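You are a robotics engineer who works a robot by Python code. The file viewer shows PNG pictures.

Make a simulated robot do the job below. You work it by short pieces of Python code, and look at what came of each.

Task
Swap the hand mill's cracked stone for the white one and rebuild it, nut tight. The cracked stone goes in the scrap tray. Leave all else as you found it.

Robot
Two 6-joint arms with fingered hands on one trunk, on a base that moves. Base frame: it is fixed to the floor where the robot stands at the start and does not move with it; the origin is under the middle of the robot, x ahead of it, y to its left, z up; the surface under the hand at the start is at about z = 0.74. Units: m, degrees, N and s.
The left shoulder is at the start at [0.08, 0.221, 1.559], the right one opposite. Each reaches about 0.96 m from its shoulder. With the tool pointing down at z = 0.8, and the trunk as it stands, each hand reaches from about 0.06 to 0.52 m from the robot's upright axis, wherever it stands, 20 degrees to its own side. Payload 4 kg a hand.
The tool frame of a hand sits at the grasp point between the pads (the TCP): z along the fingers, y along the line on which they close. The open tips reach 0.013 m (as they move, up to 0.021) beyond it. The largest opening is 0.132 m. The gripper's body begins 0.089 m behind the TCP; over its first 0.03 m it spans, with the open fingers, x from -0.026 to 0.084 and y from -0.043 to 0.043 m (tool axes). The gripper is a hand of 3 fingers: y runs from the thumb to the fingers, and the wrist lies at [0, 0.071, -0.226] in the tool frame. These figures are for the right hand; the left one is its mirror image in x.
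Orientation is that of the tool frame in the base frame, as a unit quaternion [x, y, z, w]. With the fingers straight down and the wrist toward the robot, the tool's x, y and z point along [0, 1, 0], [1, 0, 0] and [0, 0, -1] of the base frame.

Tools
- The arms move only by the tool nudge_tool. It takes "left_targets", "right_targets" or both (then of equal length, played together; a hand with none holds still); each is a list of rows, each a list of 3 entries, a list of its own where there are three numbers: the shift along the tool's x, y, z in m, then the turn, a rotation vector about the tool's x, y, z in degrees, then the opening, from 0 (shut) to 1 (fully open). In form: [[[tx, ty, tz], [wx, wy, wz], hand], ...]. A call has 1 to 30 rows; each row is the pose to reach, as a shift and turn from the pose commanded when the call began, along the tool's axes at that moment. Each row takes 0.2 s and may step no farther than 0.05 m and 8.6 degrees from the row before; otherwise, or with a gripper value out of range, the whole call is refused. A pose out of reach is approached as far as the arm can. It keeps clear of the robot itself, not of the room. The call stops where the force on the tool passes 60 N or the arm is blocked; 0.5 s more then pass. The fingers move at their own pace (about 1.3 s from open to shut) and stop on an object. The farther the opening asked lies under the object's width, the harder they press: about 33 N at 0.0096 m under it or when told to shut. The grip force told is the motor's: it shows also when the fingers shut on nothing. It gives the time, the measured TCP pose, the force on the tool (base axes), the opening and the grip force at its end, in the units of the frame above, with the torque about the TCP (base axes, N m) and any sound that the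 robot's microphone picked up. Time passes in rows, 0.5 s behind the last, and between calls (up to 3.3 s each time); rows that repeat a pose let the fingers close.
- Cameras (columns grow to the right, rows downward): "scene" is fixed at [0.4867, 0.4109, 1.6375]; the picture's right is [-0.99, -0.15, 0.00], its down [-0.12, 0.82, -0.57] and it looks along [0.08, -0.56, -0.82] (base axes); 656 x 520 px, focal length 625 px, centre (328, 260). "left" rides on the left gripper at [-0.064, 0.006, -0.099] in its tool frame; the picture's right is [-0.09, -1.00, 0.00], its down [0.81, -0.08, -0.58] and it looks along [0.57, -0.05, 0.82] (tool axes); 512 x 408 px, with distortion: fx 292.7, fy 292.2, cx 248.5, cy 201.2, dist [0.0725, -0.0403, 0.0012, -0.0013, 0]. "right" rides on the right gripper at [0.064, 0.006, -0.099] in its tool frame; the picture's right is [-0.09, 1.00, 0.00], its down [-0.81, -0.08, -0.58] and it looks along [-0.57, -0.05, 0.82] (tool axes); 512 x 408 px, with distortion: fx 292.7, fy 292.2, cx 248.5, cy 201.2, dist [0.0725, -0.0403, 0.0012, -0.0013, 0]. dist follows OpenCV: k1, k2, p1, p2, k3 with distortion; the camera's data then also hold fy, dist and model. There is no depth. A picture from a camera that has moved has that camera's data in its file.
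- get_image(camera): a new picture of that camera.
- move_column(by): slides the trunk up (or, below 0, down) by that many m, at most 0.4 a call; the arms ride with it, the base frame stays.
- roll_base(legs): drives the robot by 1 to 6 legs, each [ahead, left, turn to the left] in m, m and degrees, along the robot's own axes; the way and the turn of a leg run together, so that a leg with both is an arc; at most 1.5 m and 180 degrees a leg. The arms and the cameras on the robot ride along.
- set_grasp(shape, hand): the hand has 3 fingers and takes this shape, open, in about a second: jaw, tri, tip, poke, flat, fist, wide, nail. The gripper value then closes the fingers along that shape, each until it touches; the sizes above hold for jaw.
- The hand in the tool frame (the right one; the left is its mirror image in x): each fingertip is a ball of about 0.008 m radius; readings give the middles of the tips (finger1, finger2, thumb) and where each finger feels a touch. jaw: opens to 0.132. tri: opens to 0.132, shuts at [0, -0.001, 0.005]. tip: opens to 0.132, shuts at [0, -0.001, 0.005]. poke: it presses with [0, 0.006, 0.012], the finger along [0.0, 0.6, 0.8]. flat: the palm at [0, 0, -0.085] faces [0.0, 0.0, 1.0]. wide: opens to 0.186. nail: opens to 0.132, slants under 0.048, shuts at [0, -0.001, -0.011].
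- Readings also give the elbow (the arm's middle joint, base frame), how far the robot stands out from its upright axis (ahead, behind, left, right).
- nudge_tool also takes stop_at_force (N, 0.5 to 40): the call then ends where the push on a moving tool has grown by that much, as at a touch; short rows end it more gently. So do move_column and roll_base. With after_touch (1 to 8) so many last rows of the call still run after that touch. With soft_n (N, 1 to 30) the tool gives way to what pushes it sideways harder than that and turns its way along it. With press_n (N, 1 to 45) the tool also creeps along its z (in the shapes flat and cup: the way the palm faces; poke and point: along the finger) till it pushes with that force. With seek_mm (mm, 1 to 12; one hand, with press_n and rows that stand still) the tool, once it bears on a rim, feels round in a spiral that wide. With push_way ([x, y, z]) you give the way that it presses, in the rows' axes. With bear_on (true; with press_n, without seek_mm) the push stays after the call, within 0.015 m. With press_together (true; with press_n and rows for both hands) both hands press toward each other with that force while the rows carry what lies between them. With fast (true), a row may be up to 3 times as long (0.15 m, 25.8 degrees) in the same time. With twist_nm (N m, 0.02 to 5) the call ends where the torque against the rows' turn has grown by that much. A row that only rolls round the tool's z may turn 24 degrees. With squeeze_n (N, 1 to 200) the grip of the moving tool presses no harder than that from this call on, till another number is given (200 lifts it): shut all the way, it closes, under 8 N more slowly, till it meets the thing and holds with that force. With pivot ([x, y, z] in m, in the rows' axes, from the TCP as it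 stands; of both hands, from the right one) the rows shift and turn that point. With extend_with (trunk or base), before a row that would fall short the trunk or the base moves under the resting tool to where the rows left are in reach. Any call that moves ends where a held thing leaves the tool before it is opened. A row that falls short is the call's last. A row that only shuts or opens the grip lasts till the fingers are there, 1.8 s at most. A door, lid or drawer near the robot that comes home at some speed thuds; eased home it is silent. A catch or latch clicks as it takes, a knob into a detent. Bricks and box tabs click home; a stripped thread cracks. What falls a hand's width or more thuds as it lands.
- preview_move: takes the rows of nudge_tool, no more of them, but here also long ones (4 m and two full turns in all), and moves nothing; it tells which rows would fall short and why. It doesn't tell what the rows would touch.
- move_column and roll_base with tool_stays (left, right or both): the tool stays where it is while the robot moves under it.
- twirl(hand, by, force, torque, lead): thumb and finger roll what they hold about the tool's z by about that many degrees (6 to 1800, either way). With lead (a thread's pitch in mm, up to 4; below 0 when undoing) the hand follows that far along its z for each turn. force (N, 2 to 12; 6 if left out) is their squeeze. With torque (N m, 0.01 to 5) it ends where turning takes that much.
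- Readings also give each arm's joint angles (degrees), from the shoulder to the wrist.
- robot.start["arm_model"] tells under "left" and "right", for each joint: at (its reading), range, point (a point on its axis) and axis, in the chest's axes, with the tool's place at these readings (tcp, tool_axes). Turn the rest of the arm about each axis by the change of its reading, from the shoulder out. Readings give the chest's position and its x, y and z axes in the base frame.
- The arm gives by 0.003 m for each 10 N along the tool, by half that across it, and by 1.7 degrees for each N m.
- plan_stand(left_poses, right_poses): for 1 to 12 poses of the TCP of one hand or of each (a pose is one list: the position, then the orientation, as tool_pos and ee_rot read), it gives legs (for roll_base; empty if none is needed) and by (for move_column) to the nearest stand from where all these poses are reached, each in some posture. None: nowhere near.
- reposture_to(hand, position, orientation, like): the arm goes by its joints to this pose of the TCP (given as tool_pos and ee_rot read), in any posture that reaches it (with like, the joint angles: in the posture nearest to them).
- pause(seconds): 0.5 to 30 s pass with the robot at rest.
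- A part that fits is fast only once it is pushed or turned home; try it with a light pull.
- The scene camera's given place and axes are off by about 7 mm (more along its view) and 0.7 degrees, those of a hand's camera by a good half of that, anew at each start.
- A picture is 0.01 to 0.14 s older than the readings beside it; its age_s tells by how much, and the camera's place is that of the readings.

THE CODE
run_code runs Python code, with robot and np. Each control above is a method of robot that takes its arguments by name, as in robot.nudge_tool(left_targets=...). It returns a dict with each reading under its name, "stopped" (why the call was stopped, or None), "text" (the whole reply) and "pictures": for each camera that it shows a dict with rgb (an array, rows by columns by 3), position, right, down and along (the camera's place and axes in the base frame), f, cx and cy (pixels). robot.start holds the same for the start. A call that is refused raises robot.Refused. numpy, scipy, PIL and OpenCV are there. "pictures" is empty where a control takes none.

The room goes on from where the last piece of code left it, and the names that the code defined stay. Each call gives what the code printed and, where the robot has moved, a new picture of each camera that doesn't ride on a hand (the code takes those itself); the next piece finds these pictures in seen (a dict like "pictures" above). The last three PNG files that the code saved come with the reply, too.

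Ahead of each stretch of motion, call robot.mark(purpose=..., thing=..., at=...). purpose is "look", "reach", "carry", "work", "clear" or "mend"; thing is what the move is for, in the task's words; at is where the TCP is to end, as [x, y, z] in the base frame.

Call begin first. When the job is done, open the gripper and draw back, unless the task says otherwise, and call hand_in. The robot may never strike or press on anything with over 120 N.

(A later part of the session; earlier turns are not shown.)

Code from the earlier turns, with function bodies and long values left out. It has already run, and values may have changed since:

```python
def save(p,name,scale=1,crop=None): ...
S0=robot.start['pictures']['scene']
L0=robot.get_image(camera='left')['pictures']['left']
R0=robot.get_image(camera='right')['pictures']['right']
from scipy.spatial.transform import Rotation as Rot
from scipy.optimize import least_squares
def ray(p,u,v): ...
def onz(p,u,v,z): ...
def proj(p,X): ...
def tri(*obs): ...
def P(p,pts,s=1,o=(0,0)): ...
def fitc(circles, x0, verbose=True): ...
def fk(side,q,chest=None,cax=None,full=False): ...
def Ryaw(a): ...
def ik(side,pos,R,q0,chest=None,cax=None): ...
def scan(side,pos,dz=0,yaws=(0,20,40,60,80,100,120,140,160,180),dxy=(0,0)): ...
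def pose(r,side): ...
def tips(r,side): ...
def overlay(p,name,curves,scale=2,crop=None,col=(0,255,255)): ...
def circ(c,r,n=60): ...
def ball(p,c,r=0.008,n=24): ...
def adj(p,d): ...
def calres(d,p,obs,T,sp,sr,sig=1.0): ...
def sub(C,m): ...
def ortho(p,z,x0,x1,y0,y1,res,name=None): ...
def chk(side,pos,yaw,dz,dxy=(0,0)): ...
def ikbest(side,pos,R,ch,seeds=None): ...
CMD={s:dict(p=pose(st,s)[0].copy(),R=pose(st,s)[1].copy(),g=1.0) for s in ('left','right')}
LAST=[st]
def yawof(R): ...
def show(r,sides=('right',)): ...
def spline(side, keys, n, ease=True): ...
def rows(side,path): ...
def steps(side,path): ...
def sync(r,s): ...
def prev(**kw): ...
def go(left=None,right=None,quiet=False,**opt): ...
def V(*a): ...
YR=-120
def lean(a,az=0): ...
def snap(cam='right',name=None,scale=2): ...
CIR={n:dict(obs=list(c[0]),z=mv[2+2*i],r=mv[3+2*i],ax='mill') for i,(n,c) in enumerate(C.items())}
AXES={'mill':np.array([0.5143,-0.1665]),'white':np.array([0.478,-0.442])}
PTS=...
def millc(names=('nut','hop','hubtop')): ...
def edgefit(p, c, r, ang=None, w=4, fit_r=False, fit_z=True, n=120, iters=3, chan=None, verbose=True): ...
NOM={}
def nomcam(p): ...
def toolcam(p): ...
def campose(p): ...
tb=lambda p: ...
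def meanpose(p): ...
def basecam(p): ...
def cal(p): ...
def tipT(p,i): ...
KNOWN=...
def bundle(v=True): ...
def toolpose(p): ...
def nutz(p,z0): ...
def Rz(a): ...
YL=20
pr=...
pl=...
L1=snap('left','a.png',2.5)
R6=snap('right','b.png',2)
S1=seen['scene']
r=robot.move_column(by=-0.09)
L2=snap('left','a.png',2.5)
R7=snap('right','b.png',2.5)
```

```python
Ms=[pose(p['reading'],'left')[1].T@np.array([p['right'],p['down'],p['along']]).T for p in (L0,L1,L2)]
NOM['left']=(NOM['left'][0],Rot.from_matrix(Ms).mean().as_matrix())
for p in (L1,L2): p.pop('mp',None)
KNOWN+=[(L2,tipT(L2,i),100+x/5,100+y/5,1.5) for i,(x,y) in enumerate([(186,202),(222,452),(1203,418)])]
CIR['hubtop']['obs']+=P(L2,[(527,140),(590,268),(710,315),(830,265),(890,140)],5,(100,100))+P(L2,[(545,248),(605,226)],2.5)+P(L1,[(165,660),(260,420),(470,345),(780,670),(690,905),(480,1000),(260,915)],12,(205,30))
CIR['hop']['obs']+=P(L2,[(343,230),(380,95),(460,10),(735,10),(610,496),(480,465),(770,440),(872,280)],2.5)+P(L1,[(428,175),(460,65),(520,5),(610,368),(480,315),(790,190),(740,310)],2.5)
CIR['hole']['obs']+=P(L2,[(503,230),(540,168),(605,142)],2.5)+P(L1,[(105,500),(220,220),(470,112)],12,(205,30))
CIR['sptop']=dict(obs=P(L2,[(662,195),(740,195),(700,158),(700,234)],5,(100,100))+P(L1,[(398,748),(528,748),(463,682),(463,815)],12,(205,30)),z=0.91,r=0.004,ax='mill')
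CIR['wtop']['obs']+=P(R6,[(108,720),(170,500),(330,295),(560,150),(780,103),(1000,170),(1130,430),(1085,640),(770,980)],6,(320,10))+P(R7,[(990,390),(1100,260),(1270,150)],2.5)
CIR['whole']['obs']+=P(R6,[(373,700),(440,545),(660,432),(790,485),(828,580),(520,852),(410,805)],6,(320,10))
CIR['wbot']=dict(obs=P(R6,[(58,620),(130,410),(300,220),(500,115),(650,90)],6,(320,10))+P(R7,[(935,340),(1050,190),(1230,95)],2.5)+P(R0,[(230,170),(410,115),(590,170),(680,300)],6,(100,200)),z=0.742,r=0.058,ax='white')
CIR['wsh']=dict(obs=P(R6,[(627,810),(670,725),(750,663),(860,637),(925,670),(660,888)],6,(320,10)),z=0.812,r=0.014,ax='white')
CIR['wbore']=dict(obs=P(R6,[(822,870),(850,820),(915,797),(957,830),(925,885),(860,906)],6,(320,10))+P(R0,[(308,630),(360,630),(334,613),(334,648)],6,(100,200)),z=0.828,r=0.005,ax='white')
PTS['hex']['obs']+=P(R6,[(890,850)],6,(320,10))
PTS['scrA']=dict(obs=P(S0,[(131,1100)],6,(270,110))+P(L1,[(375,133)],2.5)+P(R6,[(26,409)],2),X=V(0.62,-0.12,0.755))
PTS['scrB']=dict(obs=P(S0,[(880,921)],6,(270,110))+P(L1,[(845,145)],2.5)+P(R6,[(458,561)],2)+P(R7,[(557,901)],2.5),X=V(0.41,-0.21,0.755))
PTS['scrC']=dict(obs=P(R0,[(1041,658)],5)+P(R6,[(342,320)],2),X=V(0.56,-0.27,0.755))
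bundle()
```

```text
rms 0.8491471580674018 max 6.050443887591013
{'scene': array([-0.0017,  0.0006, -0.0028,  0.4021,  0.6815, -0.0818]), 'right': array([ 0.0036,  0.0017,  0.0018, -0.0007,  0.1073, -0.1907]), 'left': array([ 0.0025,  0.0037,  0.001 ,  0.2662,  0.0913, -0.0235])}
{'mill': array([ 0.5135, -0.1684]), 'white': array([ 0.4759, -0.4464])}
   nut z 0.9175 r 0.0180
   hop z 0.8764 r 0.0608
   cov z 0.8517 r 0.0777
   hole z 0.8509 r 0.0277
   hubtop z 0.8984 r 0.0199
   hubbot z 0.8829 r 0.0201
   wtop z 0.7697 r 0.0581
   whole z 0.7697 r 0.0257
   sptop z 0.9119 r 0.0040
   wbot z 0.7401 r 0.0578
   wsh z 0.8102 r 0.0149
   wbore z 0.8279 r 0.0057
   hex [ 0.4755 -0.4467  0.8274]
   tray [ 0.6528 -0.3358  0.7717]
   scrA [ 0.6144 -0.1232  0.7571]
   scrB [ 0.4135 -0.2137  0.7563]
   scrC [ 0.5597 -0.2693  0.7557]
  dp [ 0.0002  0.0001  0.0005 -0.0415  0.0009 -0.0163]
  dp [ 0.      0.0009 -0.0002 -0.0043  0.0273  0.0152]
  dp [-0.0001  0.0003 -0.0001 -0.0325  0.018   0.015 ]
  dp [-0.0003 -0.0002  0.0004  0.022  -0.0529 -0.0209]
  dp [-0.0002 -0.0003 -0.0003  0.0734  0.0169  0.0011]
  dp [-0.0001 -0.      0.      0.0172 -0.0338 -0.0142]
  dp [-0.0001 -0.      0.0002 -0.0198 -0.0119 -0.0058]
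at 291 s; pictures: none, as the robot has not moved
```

```python
AX=AXES['mill'].copy()
t,R=toolpose(L2); print(t,R[:,2]); CMD['left']['p']=t; CMD['left']['R']=Ryaw(YL)
t,R=toolpose(R7); print(t,R[:,2]); CMD['right']['p']=t
NUT=t[:2].copy(); RNUT=CMD['right']['R'].copy()
r=go(right=spline('right',[(1,V(*NUT,0.759),RNUT,0)],6),left=spline('left',[(1,V(*AX,0.8955),Ryaw(YL),0.38)],6))
L3=snap('left'); overlay(cal(L3),'a.png',millc(('hop','hubtop','hubbot','sptop')),2.5)
def line(side,d,n,g=None,R=None):
    c=CMD[side]; g=c['g'] if g is None else g
    return [(c['p']+np.array(d,float)*(i+1)/n,c['R'],g) for i in range(n)]
r=go(right=line('right',[0,0,-0.010],5),stop_at_force=2.5)
```

```text
[ 0.5115 -0.1674  0.951 ] [ 0.0012 -0.0003 -1.    ]
[ 0.5628 -0.3495  0.7966] [ 0.0196 -0.0167 -0.9997]
t 292.8 stopped: None chest z 1.4692
  left [ 0.5123 -0.1693  0.8952] yaw 20.0 z [ 0.  0. -1.] F [-0.7, -0.2, 0.5] T [0.01, 0.0, -0.03] w 0.0504 f 0.0 q [-36.3, 43.4, 0.0, 36.2, 33.1, -102.0, 56.8]
   tips [[-0.0117, 0.0329, 0.0052], [0.0118, 0.0334, 0.0054], [-0.0002, -0.034, 0.0042]] cmd-meas [0.0012 0.0009 0.0003]
  right [ 0.5644 -0.3511  0.7595] yaw -121.8 z [ 0.0203 -0.0162 -0.9997] F [0.0, 0.4, -0.8] T [0.02, -0.02, 0.02] w 0.0282 f 10.3 q [22.8, 19.6, 0.0, 52.6, 42.2, -69.4, 84.0]
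   tips [[0.0129, 0.0213, 0.005], [-0.0121, 0.0217, 0.0055], [0.0002, -0.0224, 0.0038]] cmd-meas [-0.0016  0.0016 -0.0005]
   right_touch : [[0.0087, 0.0158, 0.0049], [-0.0076, 0.0156, 0.0052], [-0.0007, -0.017, 0.0036]]
   left joints allow a turn about the tool's z of : [10.0, -110.0]
   right joints allow a turn about the tool's z of : [60.0, -50.0]
t 294.2 stopped: stopped in row 4 (right hand): the force on the tool changed by as much as was asked; the commanded pose now lies on the row's line, as far along as the tool got chest z 1.4691
  right [ 0.5622 -0.3497  0.7551] yaw -121.9 z [ 0.0203 -0.0162 -0.9997] F [0.1, 0.2, 0.0] T [0.0, 0.0, 0.01] w 0.0274 f 10.2 q [22.8, 20.0, 0.0, 51.3, 42.4, -68.7, 83.4]
   tips [[0.0123, 0.0224, 0.0051], [-0.0121, 0.0217, 0.0055], [0.0002, -0.0224, 0.0038]] cmd-meas [0. 0. 0.]
   right_touch : [[0.0087, 0.0159, 0.0047], [-0.0079, 0.0164, 0.0055], [-0.0008, -0.0159, 0.0045]]
   right joints allow a turn about the tool's z of : [60.0, -40.0]
   stopped in row 4 (right hand) : the force on the tool changed by as much as was asked; the commanded pose now lies on the row's line, as far along as the tool got
at 294 s; pictures: scene, a.png
```

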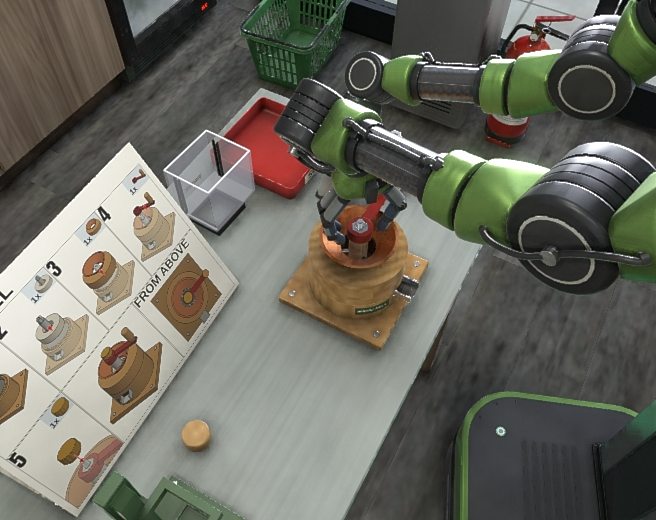

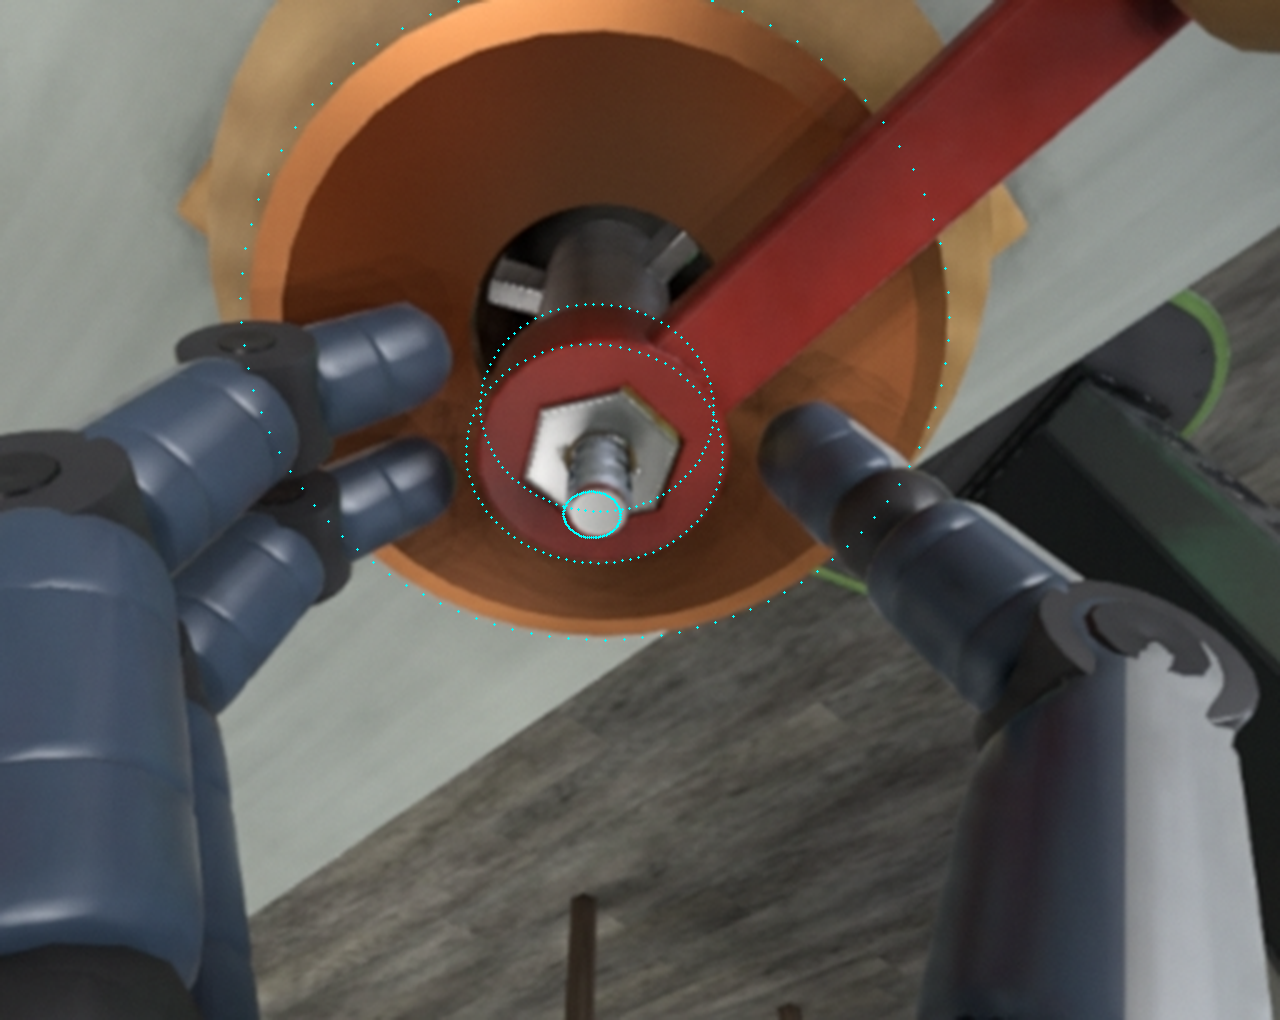

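```python
q=toolcam(L3)
c,_,_=edgefit(q,[0,0,0.019],CIR['hop']['r'],w=5)
c,_,_=edgefit(q,[0,0,-0.003],CIR['hubtop']['r'],w=5,chan=(1,-1.5,0))
hx=[(539,409),(622,389),(681,441),(661,502),(525,474)]
def hexangle(p,pts,z,s=2.5,o=(0,0)):
    X=np.array([onz(p,o[0]+u/s,o[1]+w/s,z) for u,w in pts])[:,:2]
    c0=X.mean(0)
    def f(x):
        d=X-x[:2]; a=np.degrees(np.arctan2(d[:,1],d[:,0])); k=np.round((a-x[3])/60)
        A=np.radians(x[3]+60*k); return (d-x[2]*np.stack([np.cos(A),np.sin(A)],1)).ravel()
    best=min((least_squares(f,[*c0,0.012,a0],x_scale=[1e-3,1e-3,1e-3,1]) for a0 in (0,20,40)),key=lambda s:s.cost)
    print('hex c',best.x[:2],'R %.4f corner angle %.1f rms %.5f'%(best.x[2],best.x[3]%60,np.sqrt(np.mean(best.fun**2)))); return best.x
hexangle(cal(L3),hx,0.9005)
hexangle(cal(L2),[(619,65),(738,33),(819,116),(788,222),(678,251),(596,172)],0.9005,5,(100,100))
hexangle(cal(R6),[(763,833),(895,733),(1020,750),(1010,868),(885,963),(762,940)],0.8277,6,(320,10))
hexangle(cal(R0),[(264,627),(305,592),(365,595),(402,637),(362,668),(300,664)],0.8277,6,(100,200))
```

```text
c [0.0005 0.0009 0.021 ] r 0.0608 med px 0.26 n 96
c [-0.0007  0.0006 -0.0027] r 0.0199 med px 0.65 n 107
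hex c [ 0.5135 -0.1711] R 0.0122 corner angle 41.3 rms 0.00030
hex c [ 0.5138 -0.1692] R 0.0124 corner angle 40.4 rms 0.00014
hex c [ 0.476  -0.4464] R 0.0125 corner angle 43.7 rms 0.00021
hex c [ 0.4753 -0.4467] R 0.0129 corner angle 45.2 rms 0.00059
at 294 s; pictures: none, as the robot has not moved
```

```python
robot.mark(purpose='reach',thing='crank',at=[AX[0],AX[1],0.8955])
cl=CMD['left'];cr=CMD['right']
r=go(left=[(cl['p'],cl['R'],0.0)]*3,right=[(cr['p'],cr['R'],0.36)]*3,squeeze_n=25)
L4=snap('left','a.png',2.5); R8=snap('right','b.png',2)
```

```text
t 296.2 stopped: None chest z 1.4692
  left [ 0.513  -0.168   0.8942] yaw 20.1 z [-0.0005  0.0028 -1.    ] F [-1.7, 1.4, 0.8] T [0.02, -0.02, 0.06] w 0.0305 f 25.2 q [-36.2, 43.4, 0.0, 36.0, 33.1, -101.9, 56.8]
   tips [[-0.012, 0.0221, 0.0048], [0.0124, 0.0228, 0.0049], [0.0003, -0.0239, 0.0033]] cmd-meas [ 0.0005 -0.0004  0.0013]
  right [ 0.5627 -0.3494  0.755 ] yaw -121.9 z [ 0.0203 -0.0162 -0.9997] F [0.0, -0.5, 0.3] T [0.05, -0.01, 0.0] w 0.0462 f 0.2 q [22.7, 20.2, 0.0, 50.9, 42.5, -68.6, 83.3]
   tips [[0.0119, 0.0307, 0.0058], [-0.0119, 0.0317, 0.0068], [-0.0001, -0.0331, 0.0038]] cmd-meas [-0.0005 -0.0003  0.0001]
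   left_mean force : [-0.73, 0.41, 0.02]
   left_touch : [[-0.0097, 0.0166, 0.005], [0.0078, 0.0193, 0.0059], [-0.001, -0.0171, 0.0029]]
   right_mean force : [0.03, -0.12, -0.02]
   left joints allow a turn about the tool's z of : [10.0, -110.0]
   right joints allow a turn about the tool's z of : [60.0, -40.0]
at 296 s; pictures: scene, a.png, b.png
```

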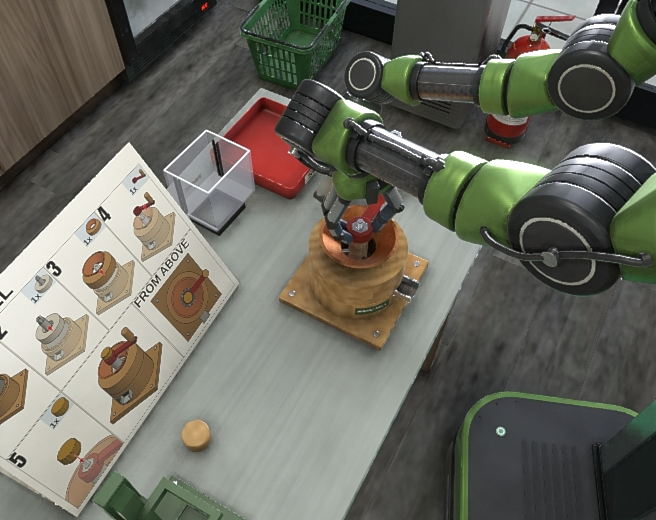

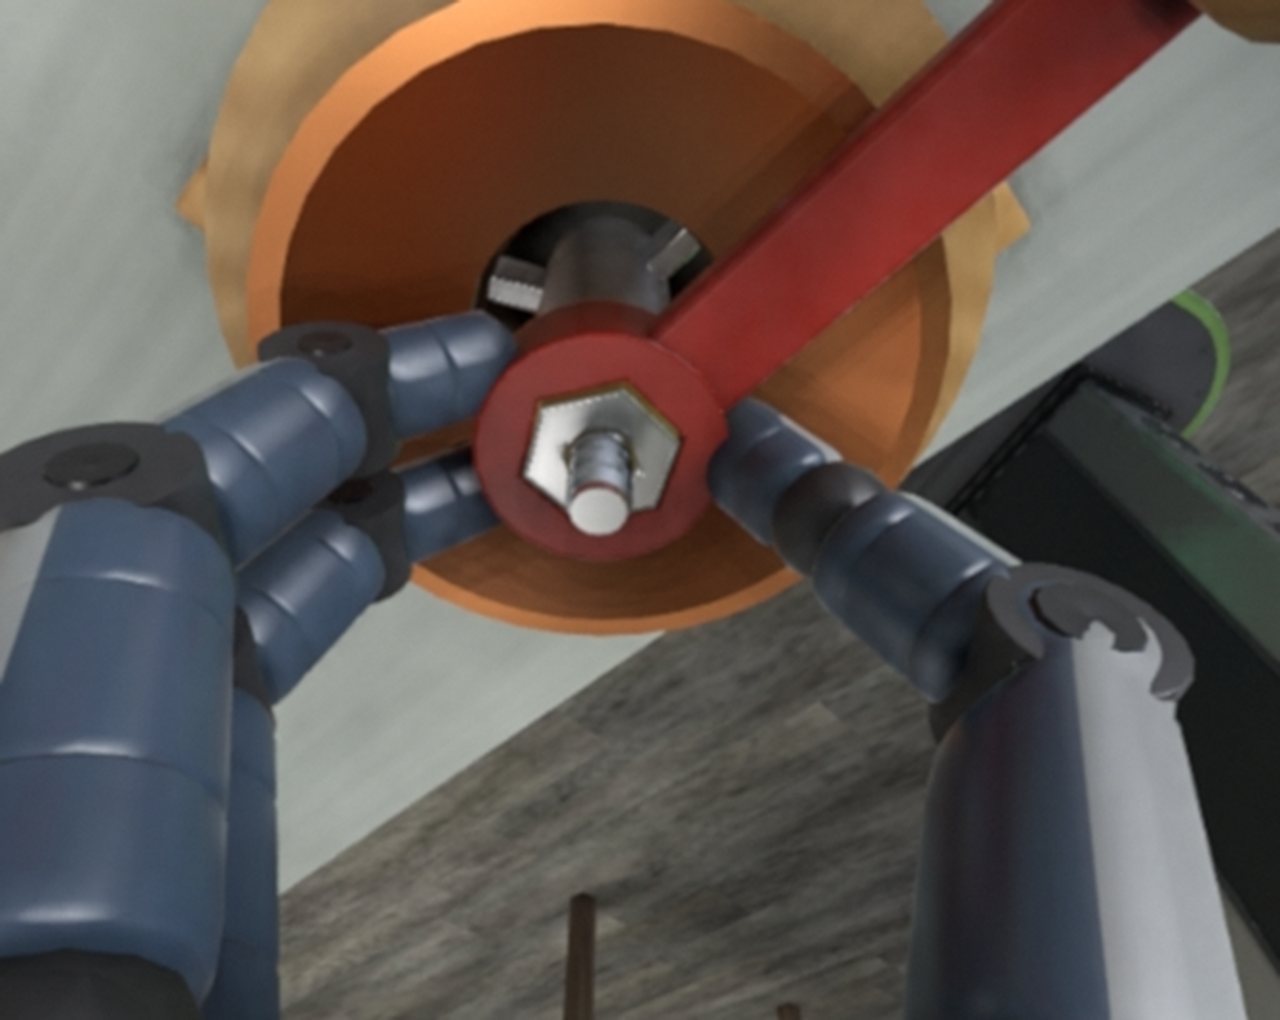

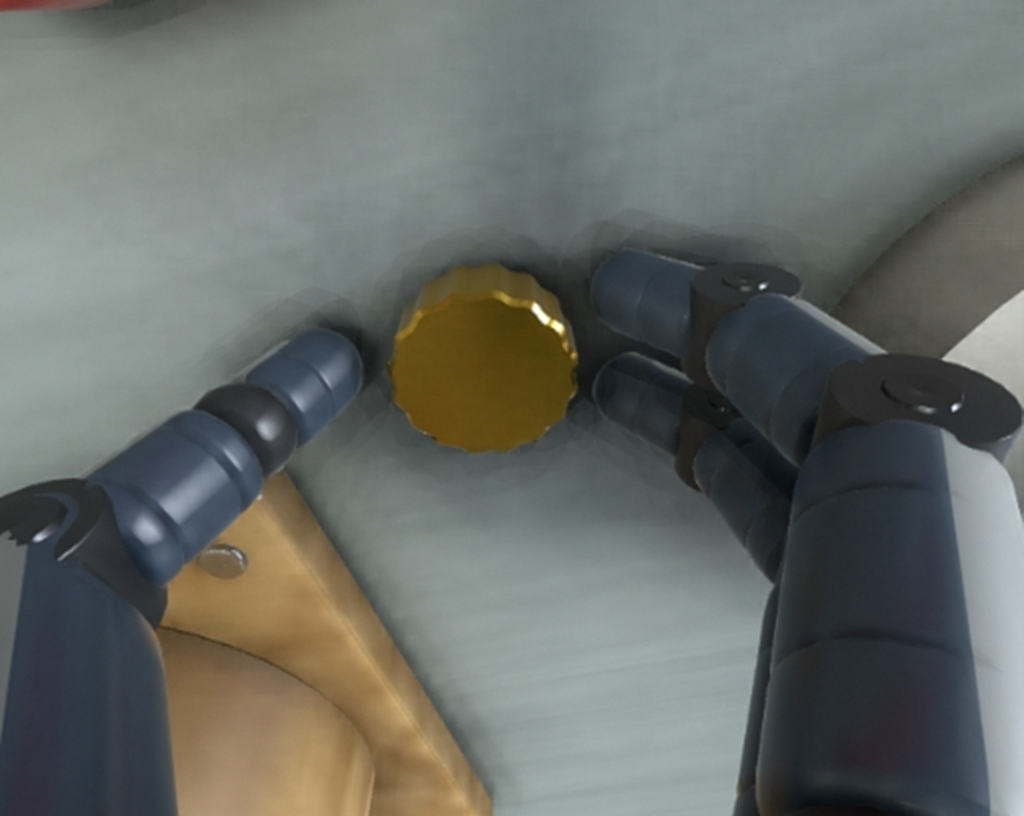

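```python
LGRIP=dict(p=CMD['left']['p'].copy(),R=CMD['left']['R'].copy())
cn,_,_=edgefit(cal(R8),[0.5625,-0.3505,0.754],CIR['nut']['r'],w=5,chan=(1,0,-1.3))
NUTPOS=cn.copy()
robot.mark(purpose='carry',thing='crank',at=[0.53,0.16,0.96])
r=go(left=line('left',[0,0,0.04],8),right=line('right',[0,0,0.04],8),stop_at_force=9)
L5=snap('left','a.png',2.5); R9=snap('right')
cn,_,_=edgefit(cal(R9),NUTPOS,CIR['nut']['r'],w=5,chan=(1,0,-1.3))
```

```text
c [ 0.5628 -0.3504  0.7586] r 0.0180 med px 0.57 n 117
t 298.4 stopped: None chest z 1.4692
  left [ 0.5116 -0.1682  0.9353] yaw 20.0 z [-0.0005  0.0028 -1.    ] F [-0.4, -0.5, -1.0] T [0.05, -0.02, -0.02] w 0.0305 f 24.4 q [-36.3, 40.7, 0.0, 47.8, 34.4, -109.6, 62.1]
   tips [[-0.012, 0.0232, 0.0043], [0.0124, 0.0228, 0.0049], [0.0003, -0.0239, 0.0033]] cmd-meas [ 0.0019 -0.0002  0.0002]
  right [ 0.5637 -0.3507  0.7948] yaw -121.9 z [ 0.0198 -0.0181 -0.9996] F [0.0, -0.9, 0.3] T [-0.02, -0.01, 0.03] w 0.0462 f 0.1 q [22.8, 17.0, 0.0, 62.5, 40.6, -74.9, 89.1]
   tips [[0.0119, 0.0307, 0.0058], [-0.0119, 0.0317, 0.0068], [-0.0001, -0.0331, 0.0038]] cmd-meas [-0.0015  0.001   0.0003]
   left_touch : [[-0.0098, 0.0181, 0.0057], [0.008, 0.0181, 0.0048], [-0.0014, -0.0176, 0.0029]]
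   left joints allow a turn about the tool's z of : [20.0, -110.0]
   right joints allow a turn about the tool's z of : [60.0, -170.0]
c [ 0.5637 -0.3516  0.7592] r 0.0180 med px 0.42 n 114
at 298 s; pictures: scene, a.png
```

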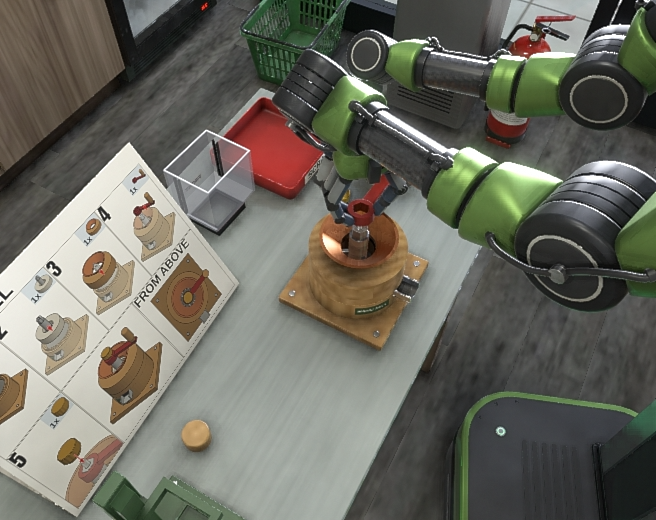

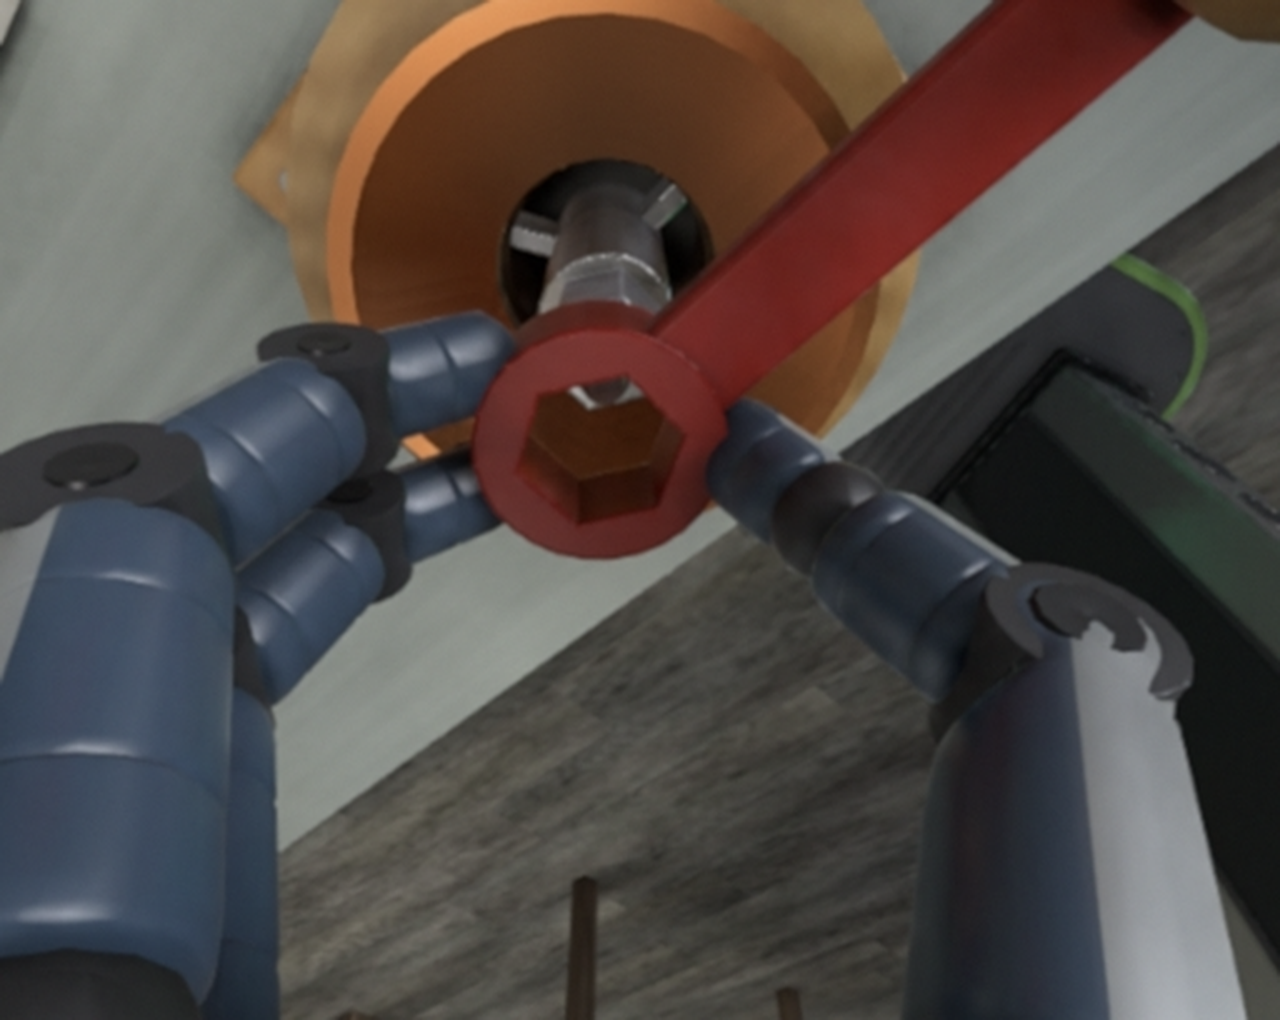

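```python
LP=V(0.53,0.13,0.955)
RL=CMD['left']['R'].copy()
pl=spline('left',[(0.35,V(0.525,-0.085,0.945),Rz(18)@RL,0),(1,LP,Rz(68)@RL,0)],16)
pr=spline('right',[(0.35,V(0.56,-0.335,0.885),Ryaw(-121),0.4),(0.68,V(0.535,-0.25,0.94),Ryaw(YR),0.8),(1,V(*AX,0.925),Ryaw(YR),1.0)],16)
prev(left=pl,right=pr)
for (a,Ra_,_),(b,Rb,g) in zip(pl,pr):
    knob=a+Ra_@RL.T@V(0.1*np.cos(np.radians(-110)),0.1*np.sin(np.radians(-110)),0.02)
    th=b+Rb@[0,-(0.009+0.066*g),0.005]; print(a,b,'knob-thumb %.3f'%np.linalg.norm((knob-th)[:2]),'thumb r %.3f z %.3f'%(np.linalg.norm(th[:2]-AX),th[2]))
```

```text
left steps (np.float64(0.024521575416458236), np.float64(5.711081238132634))
right steps (np.float64(0.02904648900313196), np.float64(0.35121868103759646))
every row is in reach
left fingertips at the last pose, as now bent (base frame): [[0.541, 0.153, 0.95], [0.517, 0.153, 0.95], [0.528, 0.107, 0.952]]
right fingertips at the last pose, as now bent (base frame): [[0.51, -0.202, 0.92], [0.488, -0.191, 0.92], [0.531, -0.14, 0.922]]
[ 0.515  -0.1607  0.9366] [ 0.5622 -0.3495  0.8061] knob-thumb 0.117 thumb r 0.167 z 0.801
[ 0.517  -0.1505  0.9381] [ 0.5621 -0.3487  0.8198] knob-thumb 0.117 thumb r 0.166 z 0.815
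[ 0.5192 -0.1378  0.9397] [ 0.5618 -0.347   0.8352] knob-thumb 0.118 thumb r 0.164 z 0.830
[ 0.5214 -0.1228  0.9415] [ 0.5614 -0.3442  0.8517] knob-thumb 0.121 thumb r 0.161 z 0.847
[ 0.5235 -0.1056  0.9433] [ 0.5608 -0.3403  0.8682] knob-thumb 0.125 thumb r 0.157 z 0.863
[ 0.5249 -0.0862  0.9449] [ 0.5601 -0.3353  0.8841] knob-thumb 0.132 thumb r 0.151 z 0.879
[ 0.5259 -0.0649  0.9464] [ 0.5573 -0.3245  0.9006] knob-thumb 0.135 thumb r 0.138 z 0.896
[ 0.5269 -0.0422  0.9479] [ 0.5513 -0.3046  0.9178] knob-thumb 0.129 thumb r 0.115 z 0.913
[ 0.5277 -0.0183  0.9494] [ 0.5439 -0.2803  0.9319] knob-thumb 0.120 thumb r 0.087 z 0.927
[0.5284 0.0061 0.9507] [ 0.537  -0.2569  0.9394] knob-thumb 0.116 thumb r 0.065 z 0.934
[0.529  0.0306 0.9518] [ 0.5316 -0.2378  0.94  ] knob-thumb 0.122 thumb r 0.052 z 0.935
[0.5294 0.0545 0.9528] [ 0.5268 -0.2201  0.9393] knob-thumb 0.131 thumb r 0.048 z 0.934
[0.5297 0.0772 0.9536] [ 0.5226 -0.204   0.9373] knob-thumb 0.142 thumb r 0.051 z 0.932
[0.5299 0.0978 0.9542] [ 0.5189 -0.1897  0.934 ] knob-thumb 0.154 thumb r 0.059 z 0.929
[0.53   0.1157 0.9547] [ 0.5158 -0.1777  0.9296] knob-thumb 0.165 thumb r 0.067 z 0.925
[0.53  0.13  0.955] [ 0.5135 -0.1684  0.925 ] knob-thumb 0.175 thumb r 0.075 z 0.920
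at 298 s; pictures: scene
```

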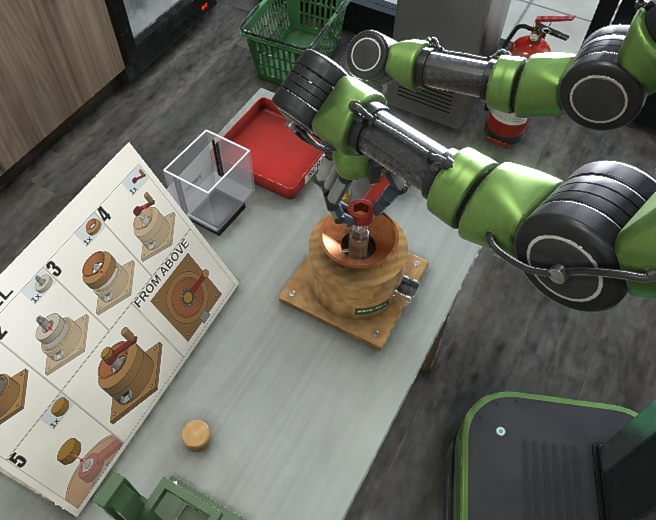

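```python
r=go(left=pl,right=pr)
robot.mark(purpose='reach',thing='cover with hopper',at=[AX[0],AX[1],0.875])
r=robot.set_grasp(shape='jaw',hand='right'); LAST[0]=r; show(r)
R10=snap('right'); overlay(cal(R10),'a.png',millc(('hop','cov','sptop')),2.5)
c,_,_=edgefit(toolcam(R10),[0,0,0.049],CIR['hop']['r'],w=5,ang=[(-75,75),(130,230)])
c,_,_=edgefit(toolcam(R10),[0,0,0.049],CIR['hop']['r'],w=5)
```

```text
t 303.1 stopped: None chest z 1.4693
  left [0.5283 0.1307 0.9546] yaw 88.2 z [ 0.004  -0.0001 -1.    ] F [1.2, 0.4, -1.5] T [0.02, 0.05, 0.01] w 0.0304 f 25.1 q [-2.5, 11.3, 0.0, 97.2, 41.3, -103.5, 102.4]
   tips [[-0.0125, 0.0224, 0.0048], [0.0117, 0.0223, 0.0039], [0.0003, -0.0239, 0.0033]] cmd-meas [ 0.0017 -0.0007  0.0004]
  right [ 0.514  -0.1697  0.9252] yaw -120.3 z [ 0.0016  0.0058 -1.    ] F [0.1, -0.4, -0.4] T [-0.01, -0.03, -0.01] w 0.1321 f 0.1 q [1.6, 2.8, 0.0, 102.9, 34.8, -84.6, 121.8]
   tips [[0.0114, 0.0745, 0.0051], [-0.0121, 0.0742, 0.006], [-0.0006, -0.075, 0.0045]] cmd-meas [-0.0005  0.0013 -0.0002]
   left_touch : [[-0.0107, 0.0182, 0.0057], [0.0081, 0.0184, 0.0051], [-0.0012, -0.0175, 0.0028]]
   left joints allow a turn about the tool's z of : [20.0, -70.0]
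   right joints allow a turn about the tool's z of : [40.0, -50.0]
t 304.0 stopped: None chest z 1.4693
  right [ 0.5136 -0.1699  0.9257] yaw -120.3 z [ 0.0016  0.0058 -1.    ] F [0.3, 0.2, -0.2] T [0.02, -0.04, -0.02] w 0.1321 f 0.0 q [1.6, 2.7, 0.0, 103.0, 34.8, -84.7, 121.8]
   tips [[0.0114, 0.0745, 0.0051], [-0.0121, 0.0742, 0.006], [-0.0006, -0.075, 0.0045]] cmd-meas [-0.0001  0.0015 -0.0007]
   left_touch : [[-0.0098, 0.0179, 0.0047], [0.008, 0.0179, 0.0046], [-0.0011, -0.0167, 0.0037]]
c [-0.0003 -0.0016  0.0496] r 0.0608 med px 0.24 n 72
c [-0.0003 -0.0015  0.0496] r 0.0608 med px 0.25 n 107
at 304 s; pictures: scene, a.png
```

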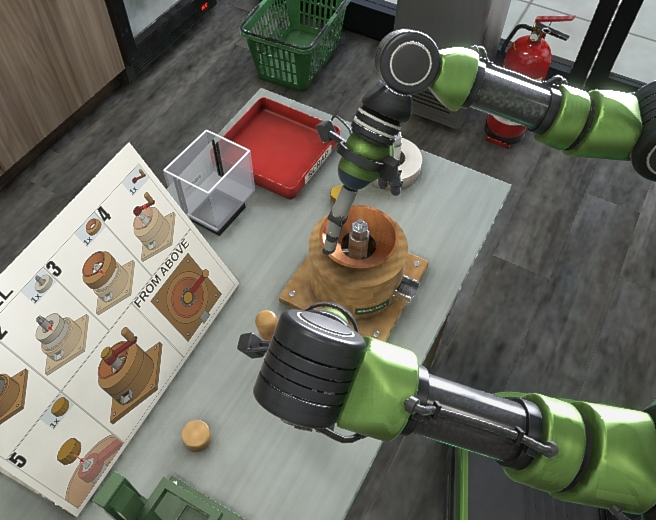

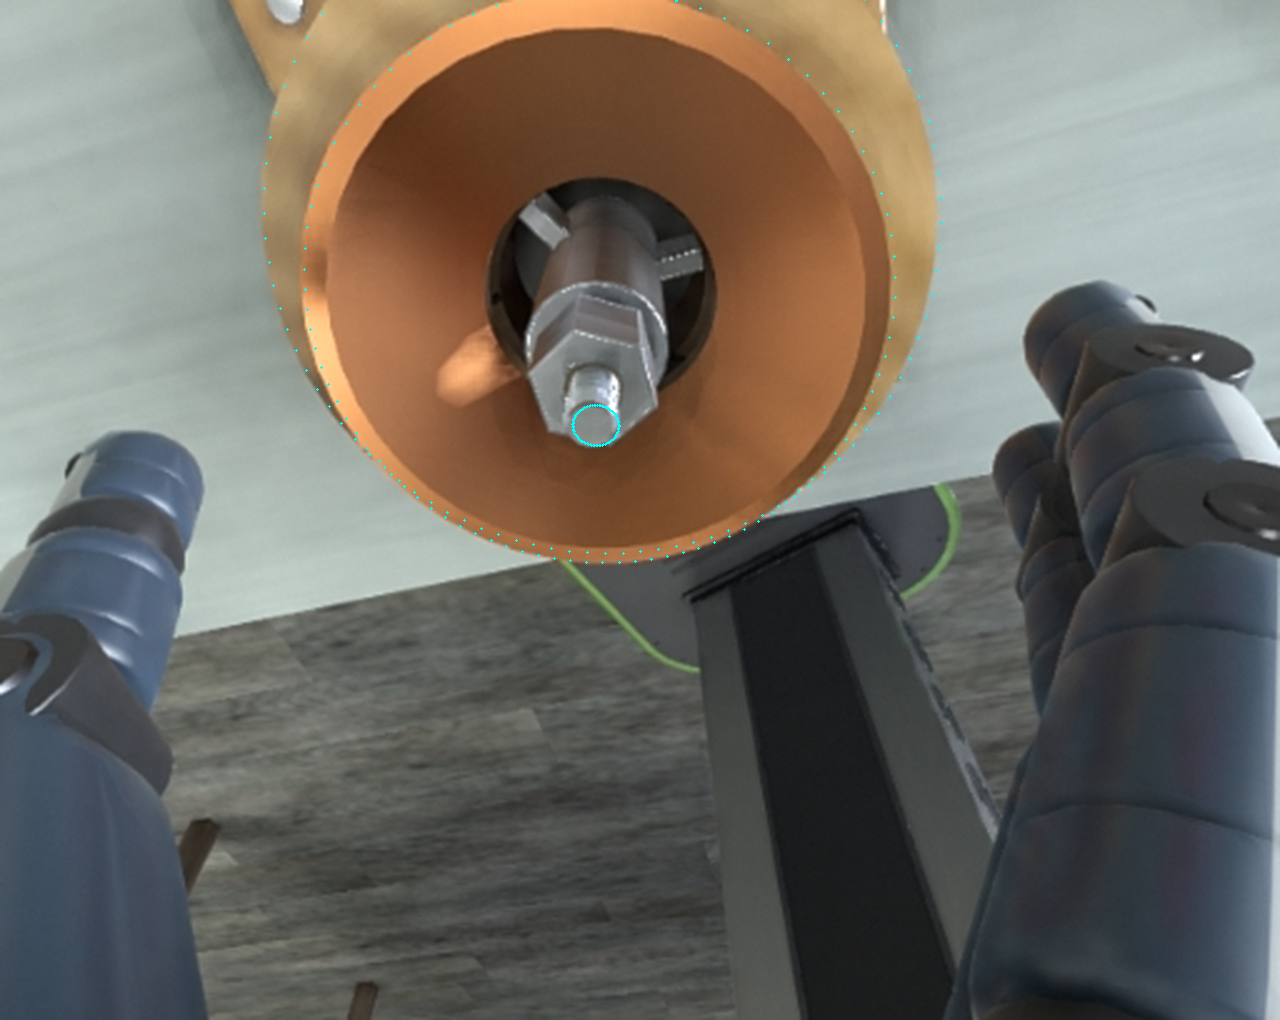

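```python
def tshift(side,d): return CMD[side]['R']@np.array(d,float)
c=CMD['right']
r=go(right=spline('right',[(0.5,c['p']+tshift('right',[-0.0003,-0.0013,0.028]),c['R'],1.0),(1,c['p']+tshift('right',[-0.0003,-0.0013,0.0507]),c['R'],1.0)],7))
R11=snap('right'); 
cc,_,_=edgefit(toolcam(R11),[0,0,-0.001],CIR['hop']['r'],w=4)
if np.linalg.norm(r['right_contact_force'])<4 and np.linalg.norm(cc[:2])<0.003:
    r=go(right=[(c['p'],c['R'],0.7)]*2,squeeze_n=28)
R12=snap('right','a.png',2.5)
```

```text
t 305.7 stopped: None chest z 1.4693
  right [ 0.5165 -0.1685  0.8754] yaw -120.3 z [ 0.0016  0.0058 -1.    ] F [0.1, -0.3, 0.9] T [0.02, 0.01, 0.0] w 0.1321 f 0.1 q [1.1, 2.3, 0.0, 94.9, 35.4, -77.6, 117.3]
   tips [[0.0114, 0.0745, 0.0051], [-0.0121, 0.0742, 0.006], [-0.0006, -0.075, 0.0045]] cmd-meas [-0.0026  0.0014 -0.0011]
   left_touch : [[-0.0093, 0.0169, 0.0058], [0.008, 0.0178, 0.0052], [-0.0015, -0.0176, 0.0032]]
   right joints allow a turn about the tool's z of : [40.0, -60.0]
c [-0.0003  0.0019 -0.0009] r 0.0608 med px 0.28 n 111
t 307.0 stopped: None chest z 1.4693
  right [ 0.5166 -0.1686  0.8749] yaw -120.1 z [ 0.0021  0.0077 -1.    ] F [-0.3, 0.3, 0.2] T [0.07, -0.01, 0.04] w 0.1127 f 28.1 q [1.2, 2.3, 0.0, 94.9, 35.6, -77.5, 117.2]
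   tips [[0.0117, 0.0639, 0.0052], [-0.0116, 0.0634, 0.0052], [-0.0003, -0.0649, 0.004]] cmd-meas [-0.0027  0.0015 -0.0006]
   left_mean force : [-0.12, -0.11, -0.84]
   left_touch : [[-0.01, 0.0168, 0.0052], [0.009, 0.0175, 0.0051], [-0.0014, -0.017, 0.0031]]
   right_mean force : [-0.46, 0.15, 0.09]
   right_touch : [[0.0109, 0.0596, -0.0031], [-0.0098, 0.0603, -0.0033], [0.0009, -0.0595, -0.0012]]
   right joints allow a turn about the tool's z of : [40.0, -60.0]
at 307 s; pictures: scene, a.png
```

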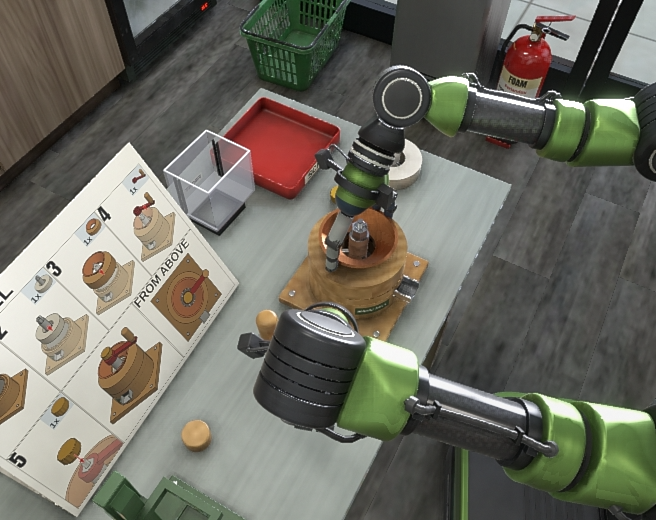

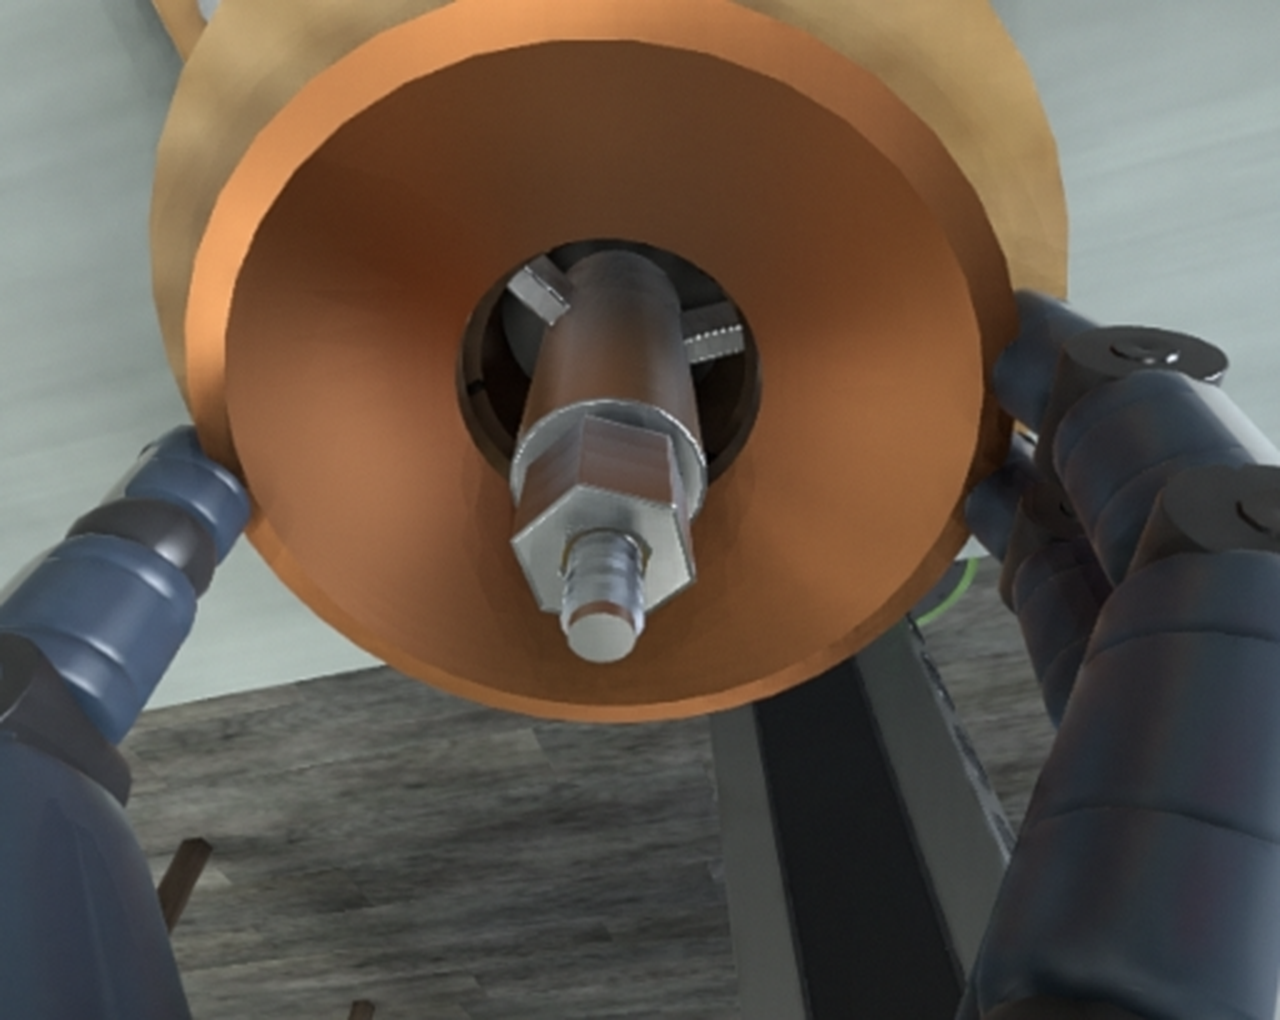

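```python
CGRIP=dict(p=CMD['right']['p'].copy(),R=CMD['right']['R'].copy(),meas=pose(r,'right')[0])
cc,_,_=edgefit(toolcam(R12),[0,0,-0.001],CIR['hop']['r'],w=4)
robot.mark(purpose='carry',thing='cover with hopper',at=[0.374,-0.327,0.805])
r=go(right=line('right',[-0.001,0,0.025],5),stop_at_force=15)
R13=snap('right','a.png',2)
cc,_,_=edgefit(toolcam(R13),[0,0,-0.001],CIR['hop']['r'],w=4)
S2=snap('scene'); save(S2,'b.png',6,(270,150,450,340))
```

```text
c [ 0.0009  0.0017 -0.0022] r 0.0608 med px 0.34 n 92
t 308.7 stopped: None chest z 1.4693
  right [ 0.5135 -0.1675  0.8994] yaw -120.3 z [-0.0023  0.0068 -1.    ] F [0.9, -0.8, -1.7] T [-0.02, 0.04, -0.02] w 0.1127 f 27.7 q [1.3, 2.2, 0.0, 99.2, 35.0, -81.0, 119.6]
   tips [[0.0117, 0.0639, 0.0052], [-0.0116, 0.0634, 0.0052], [-0.0003, -0.0649, 0.004]] cmd-meas [-0.0006  0.0004 -0.0001]
   left_touch : [[-0.0104, 0.0176, 0.005], [0.0083, 0.0181, 0.005], [-0.001, -0.0169, 0.0029]]
   right_touch : [[0.0107, 0.0602, -0.0023], [-0.0102, 0.0612, -0.0031], [0.0009, -0.059, -0.0011]]
   right joints allow a turn about the tool's z of : [40.0, -50.0]
c [ 0.0011  0.0019 -0.0023] r 0.0608 med px 0.49 n 95
at 309 s; pictures: scene, a.png, b.png
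```

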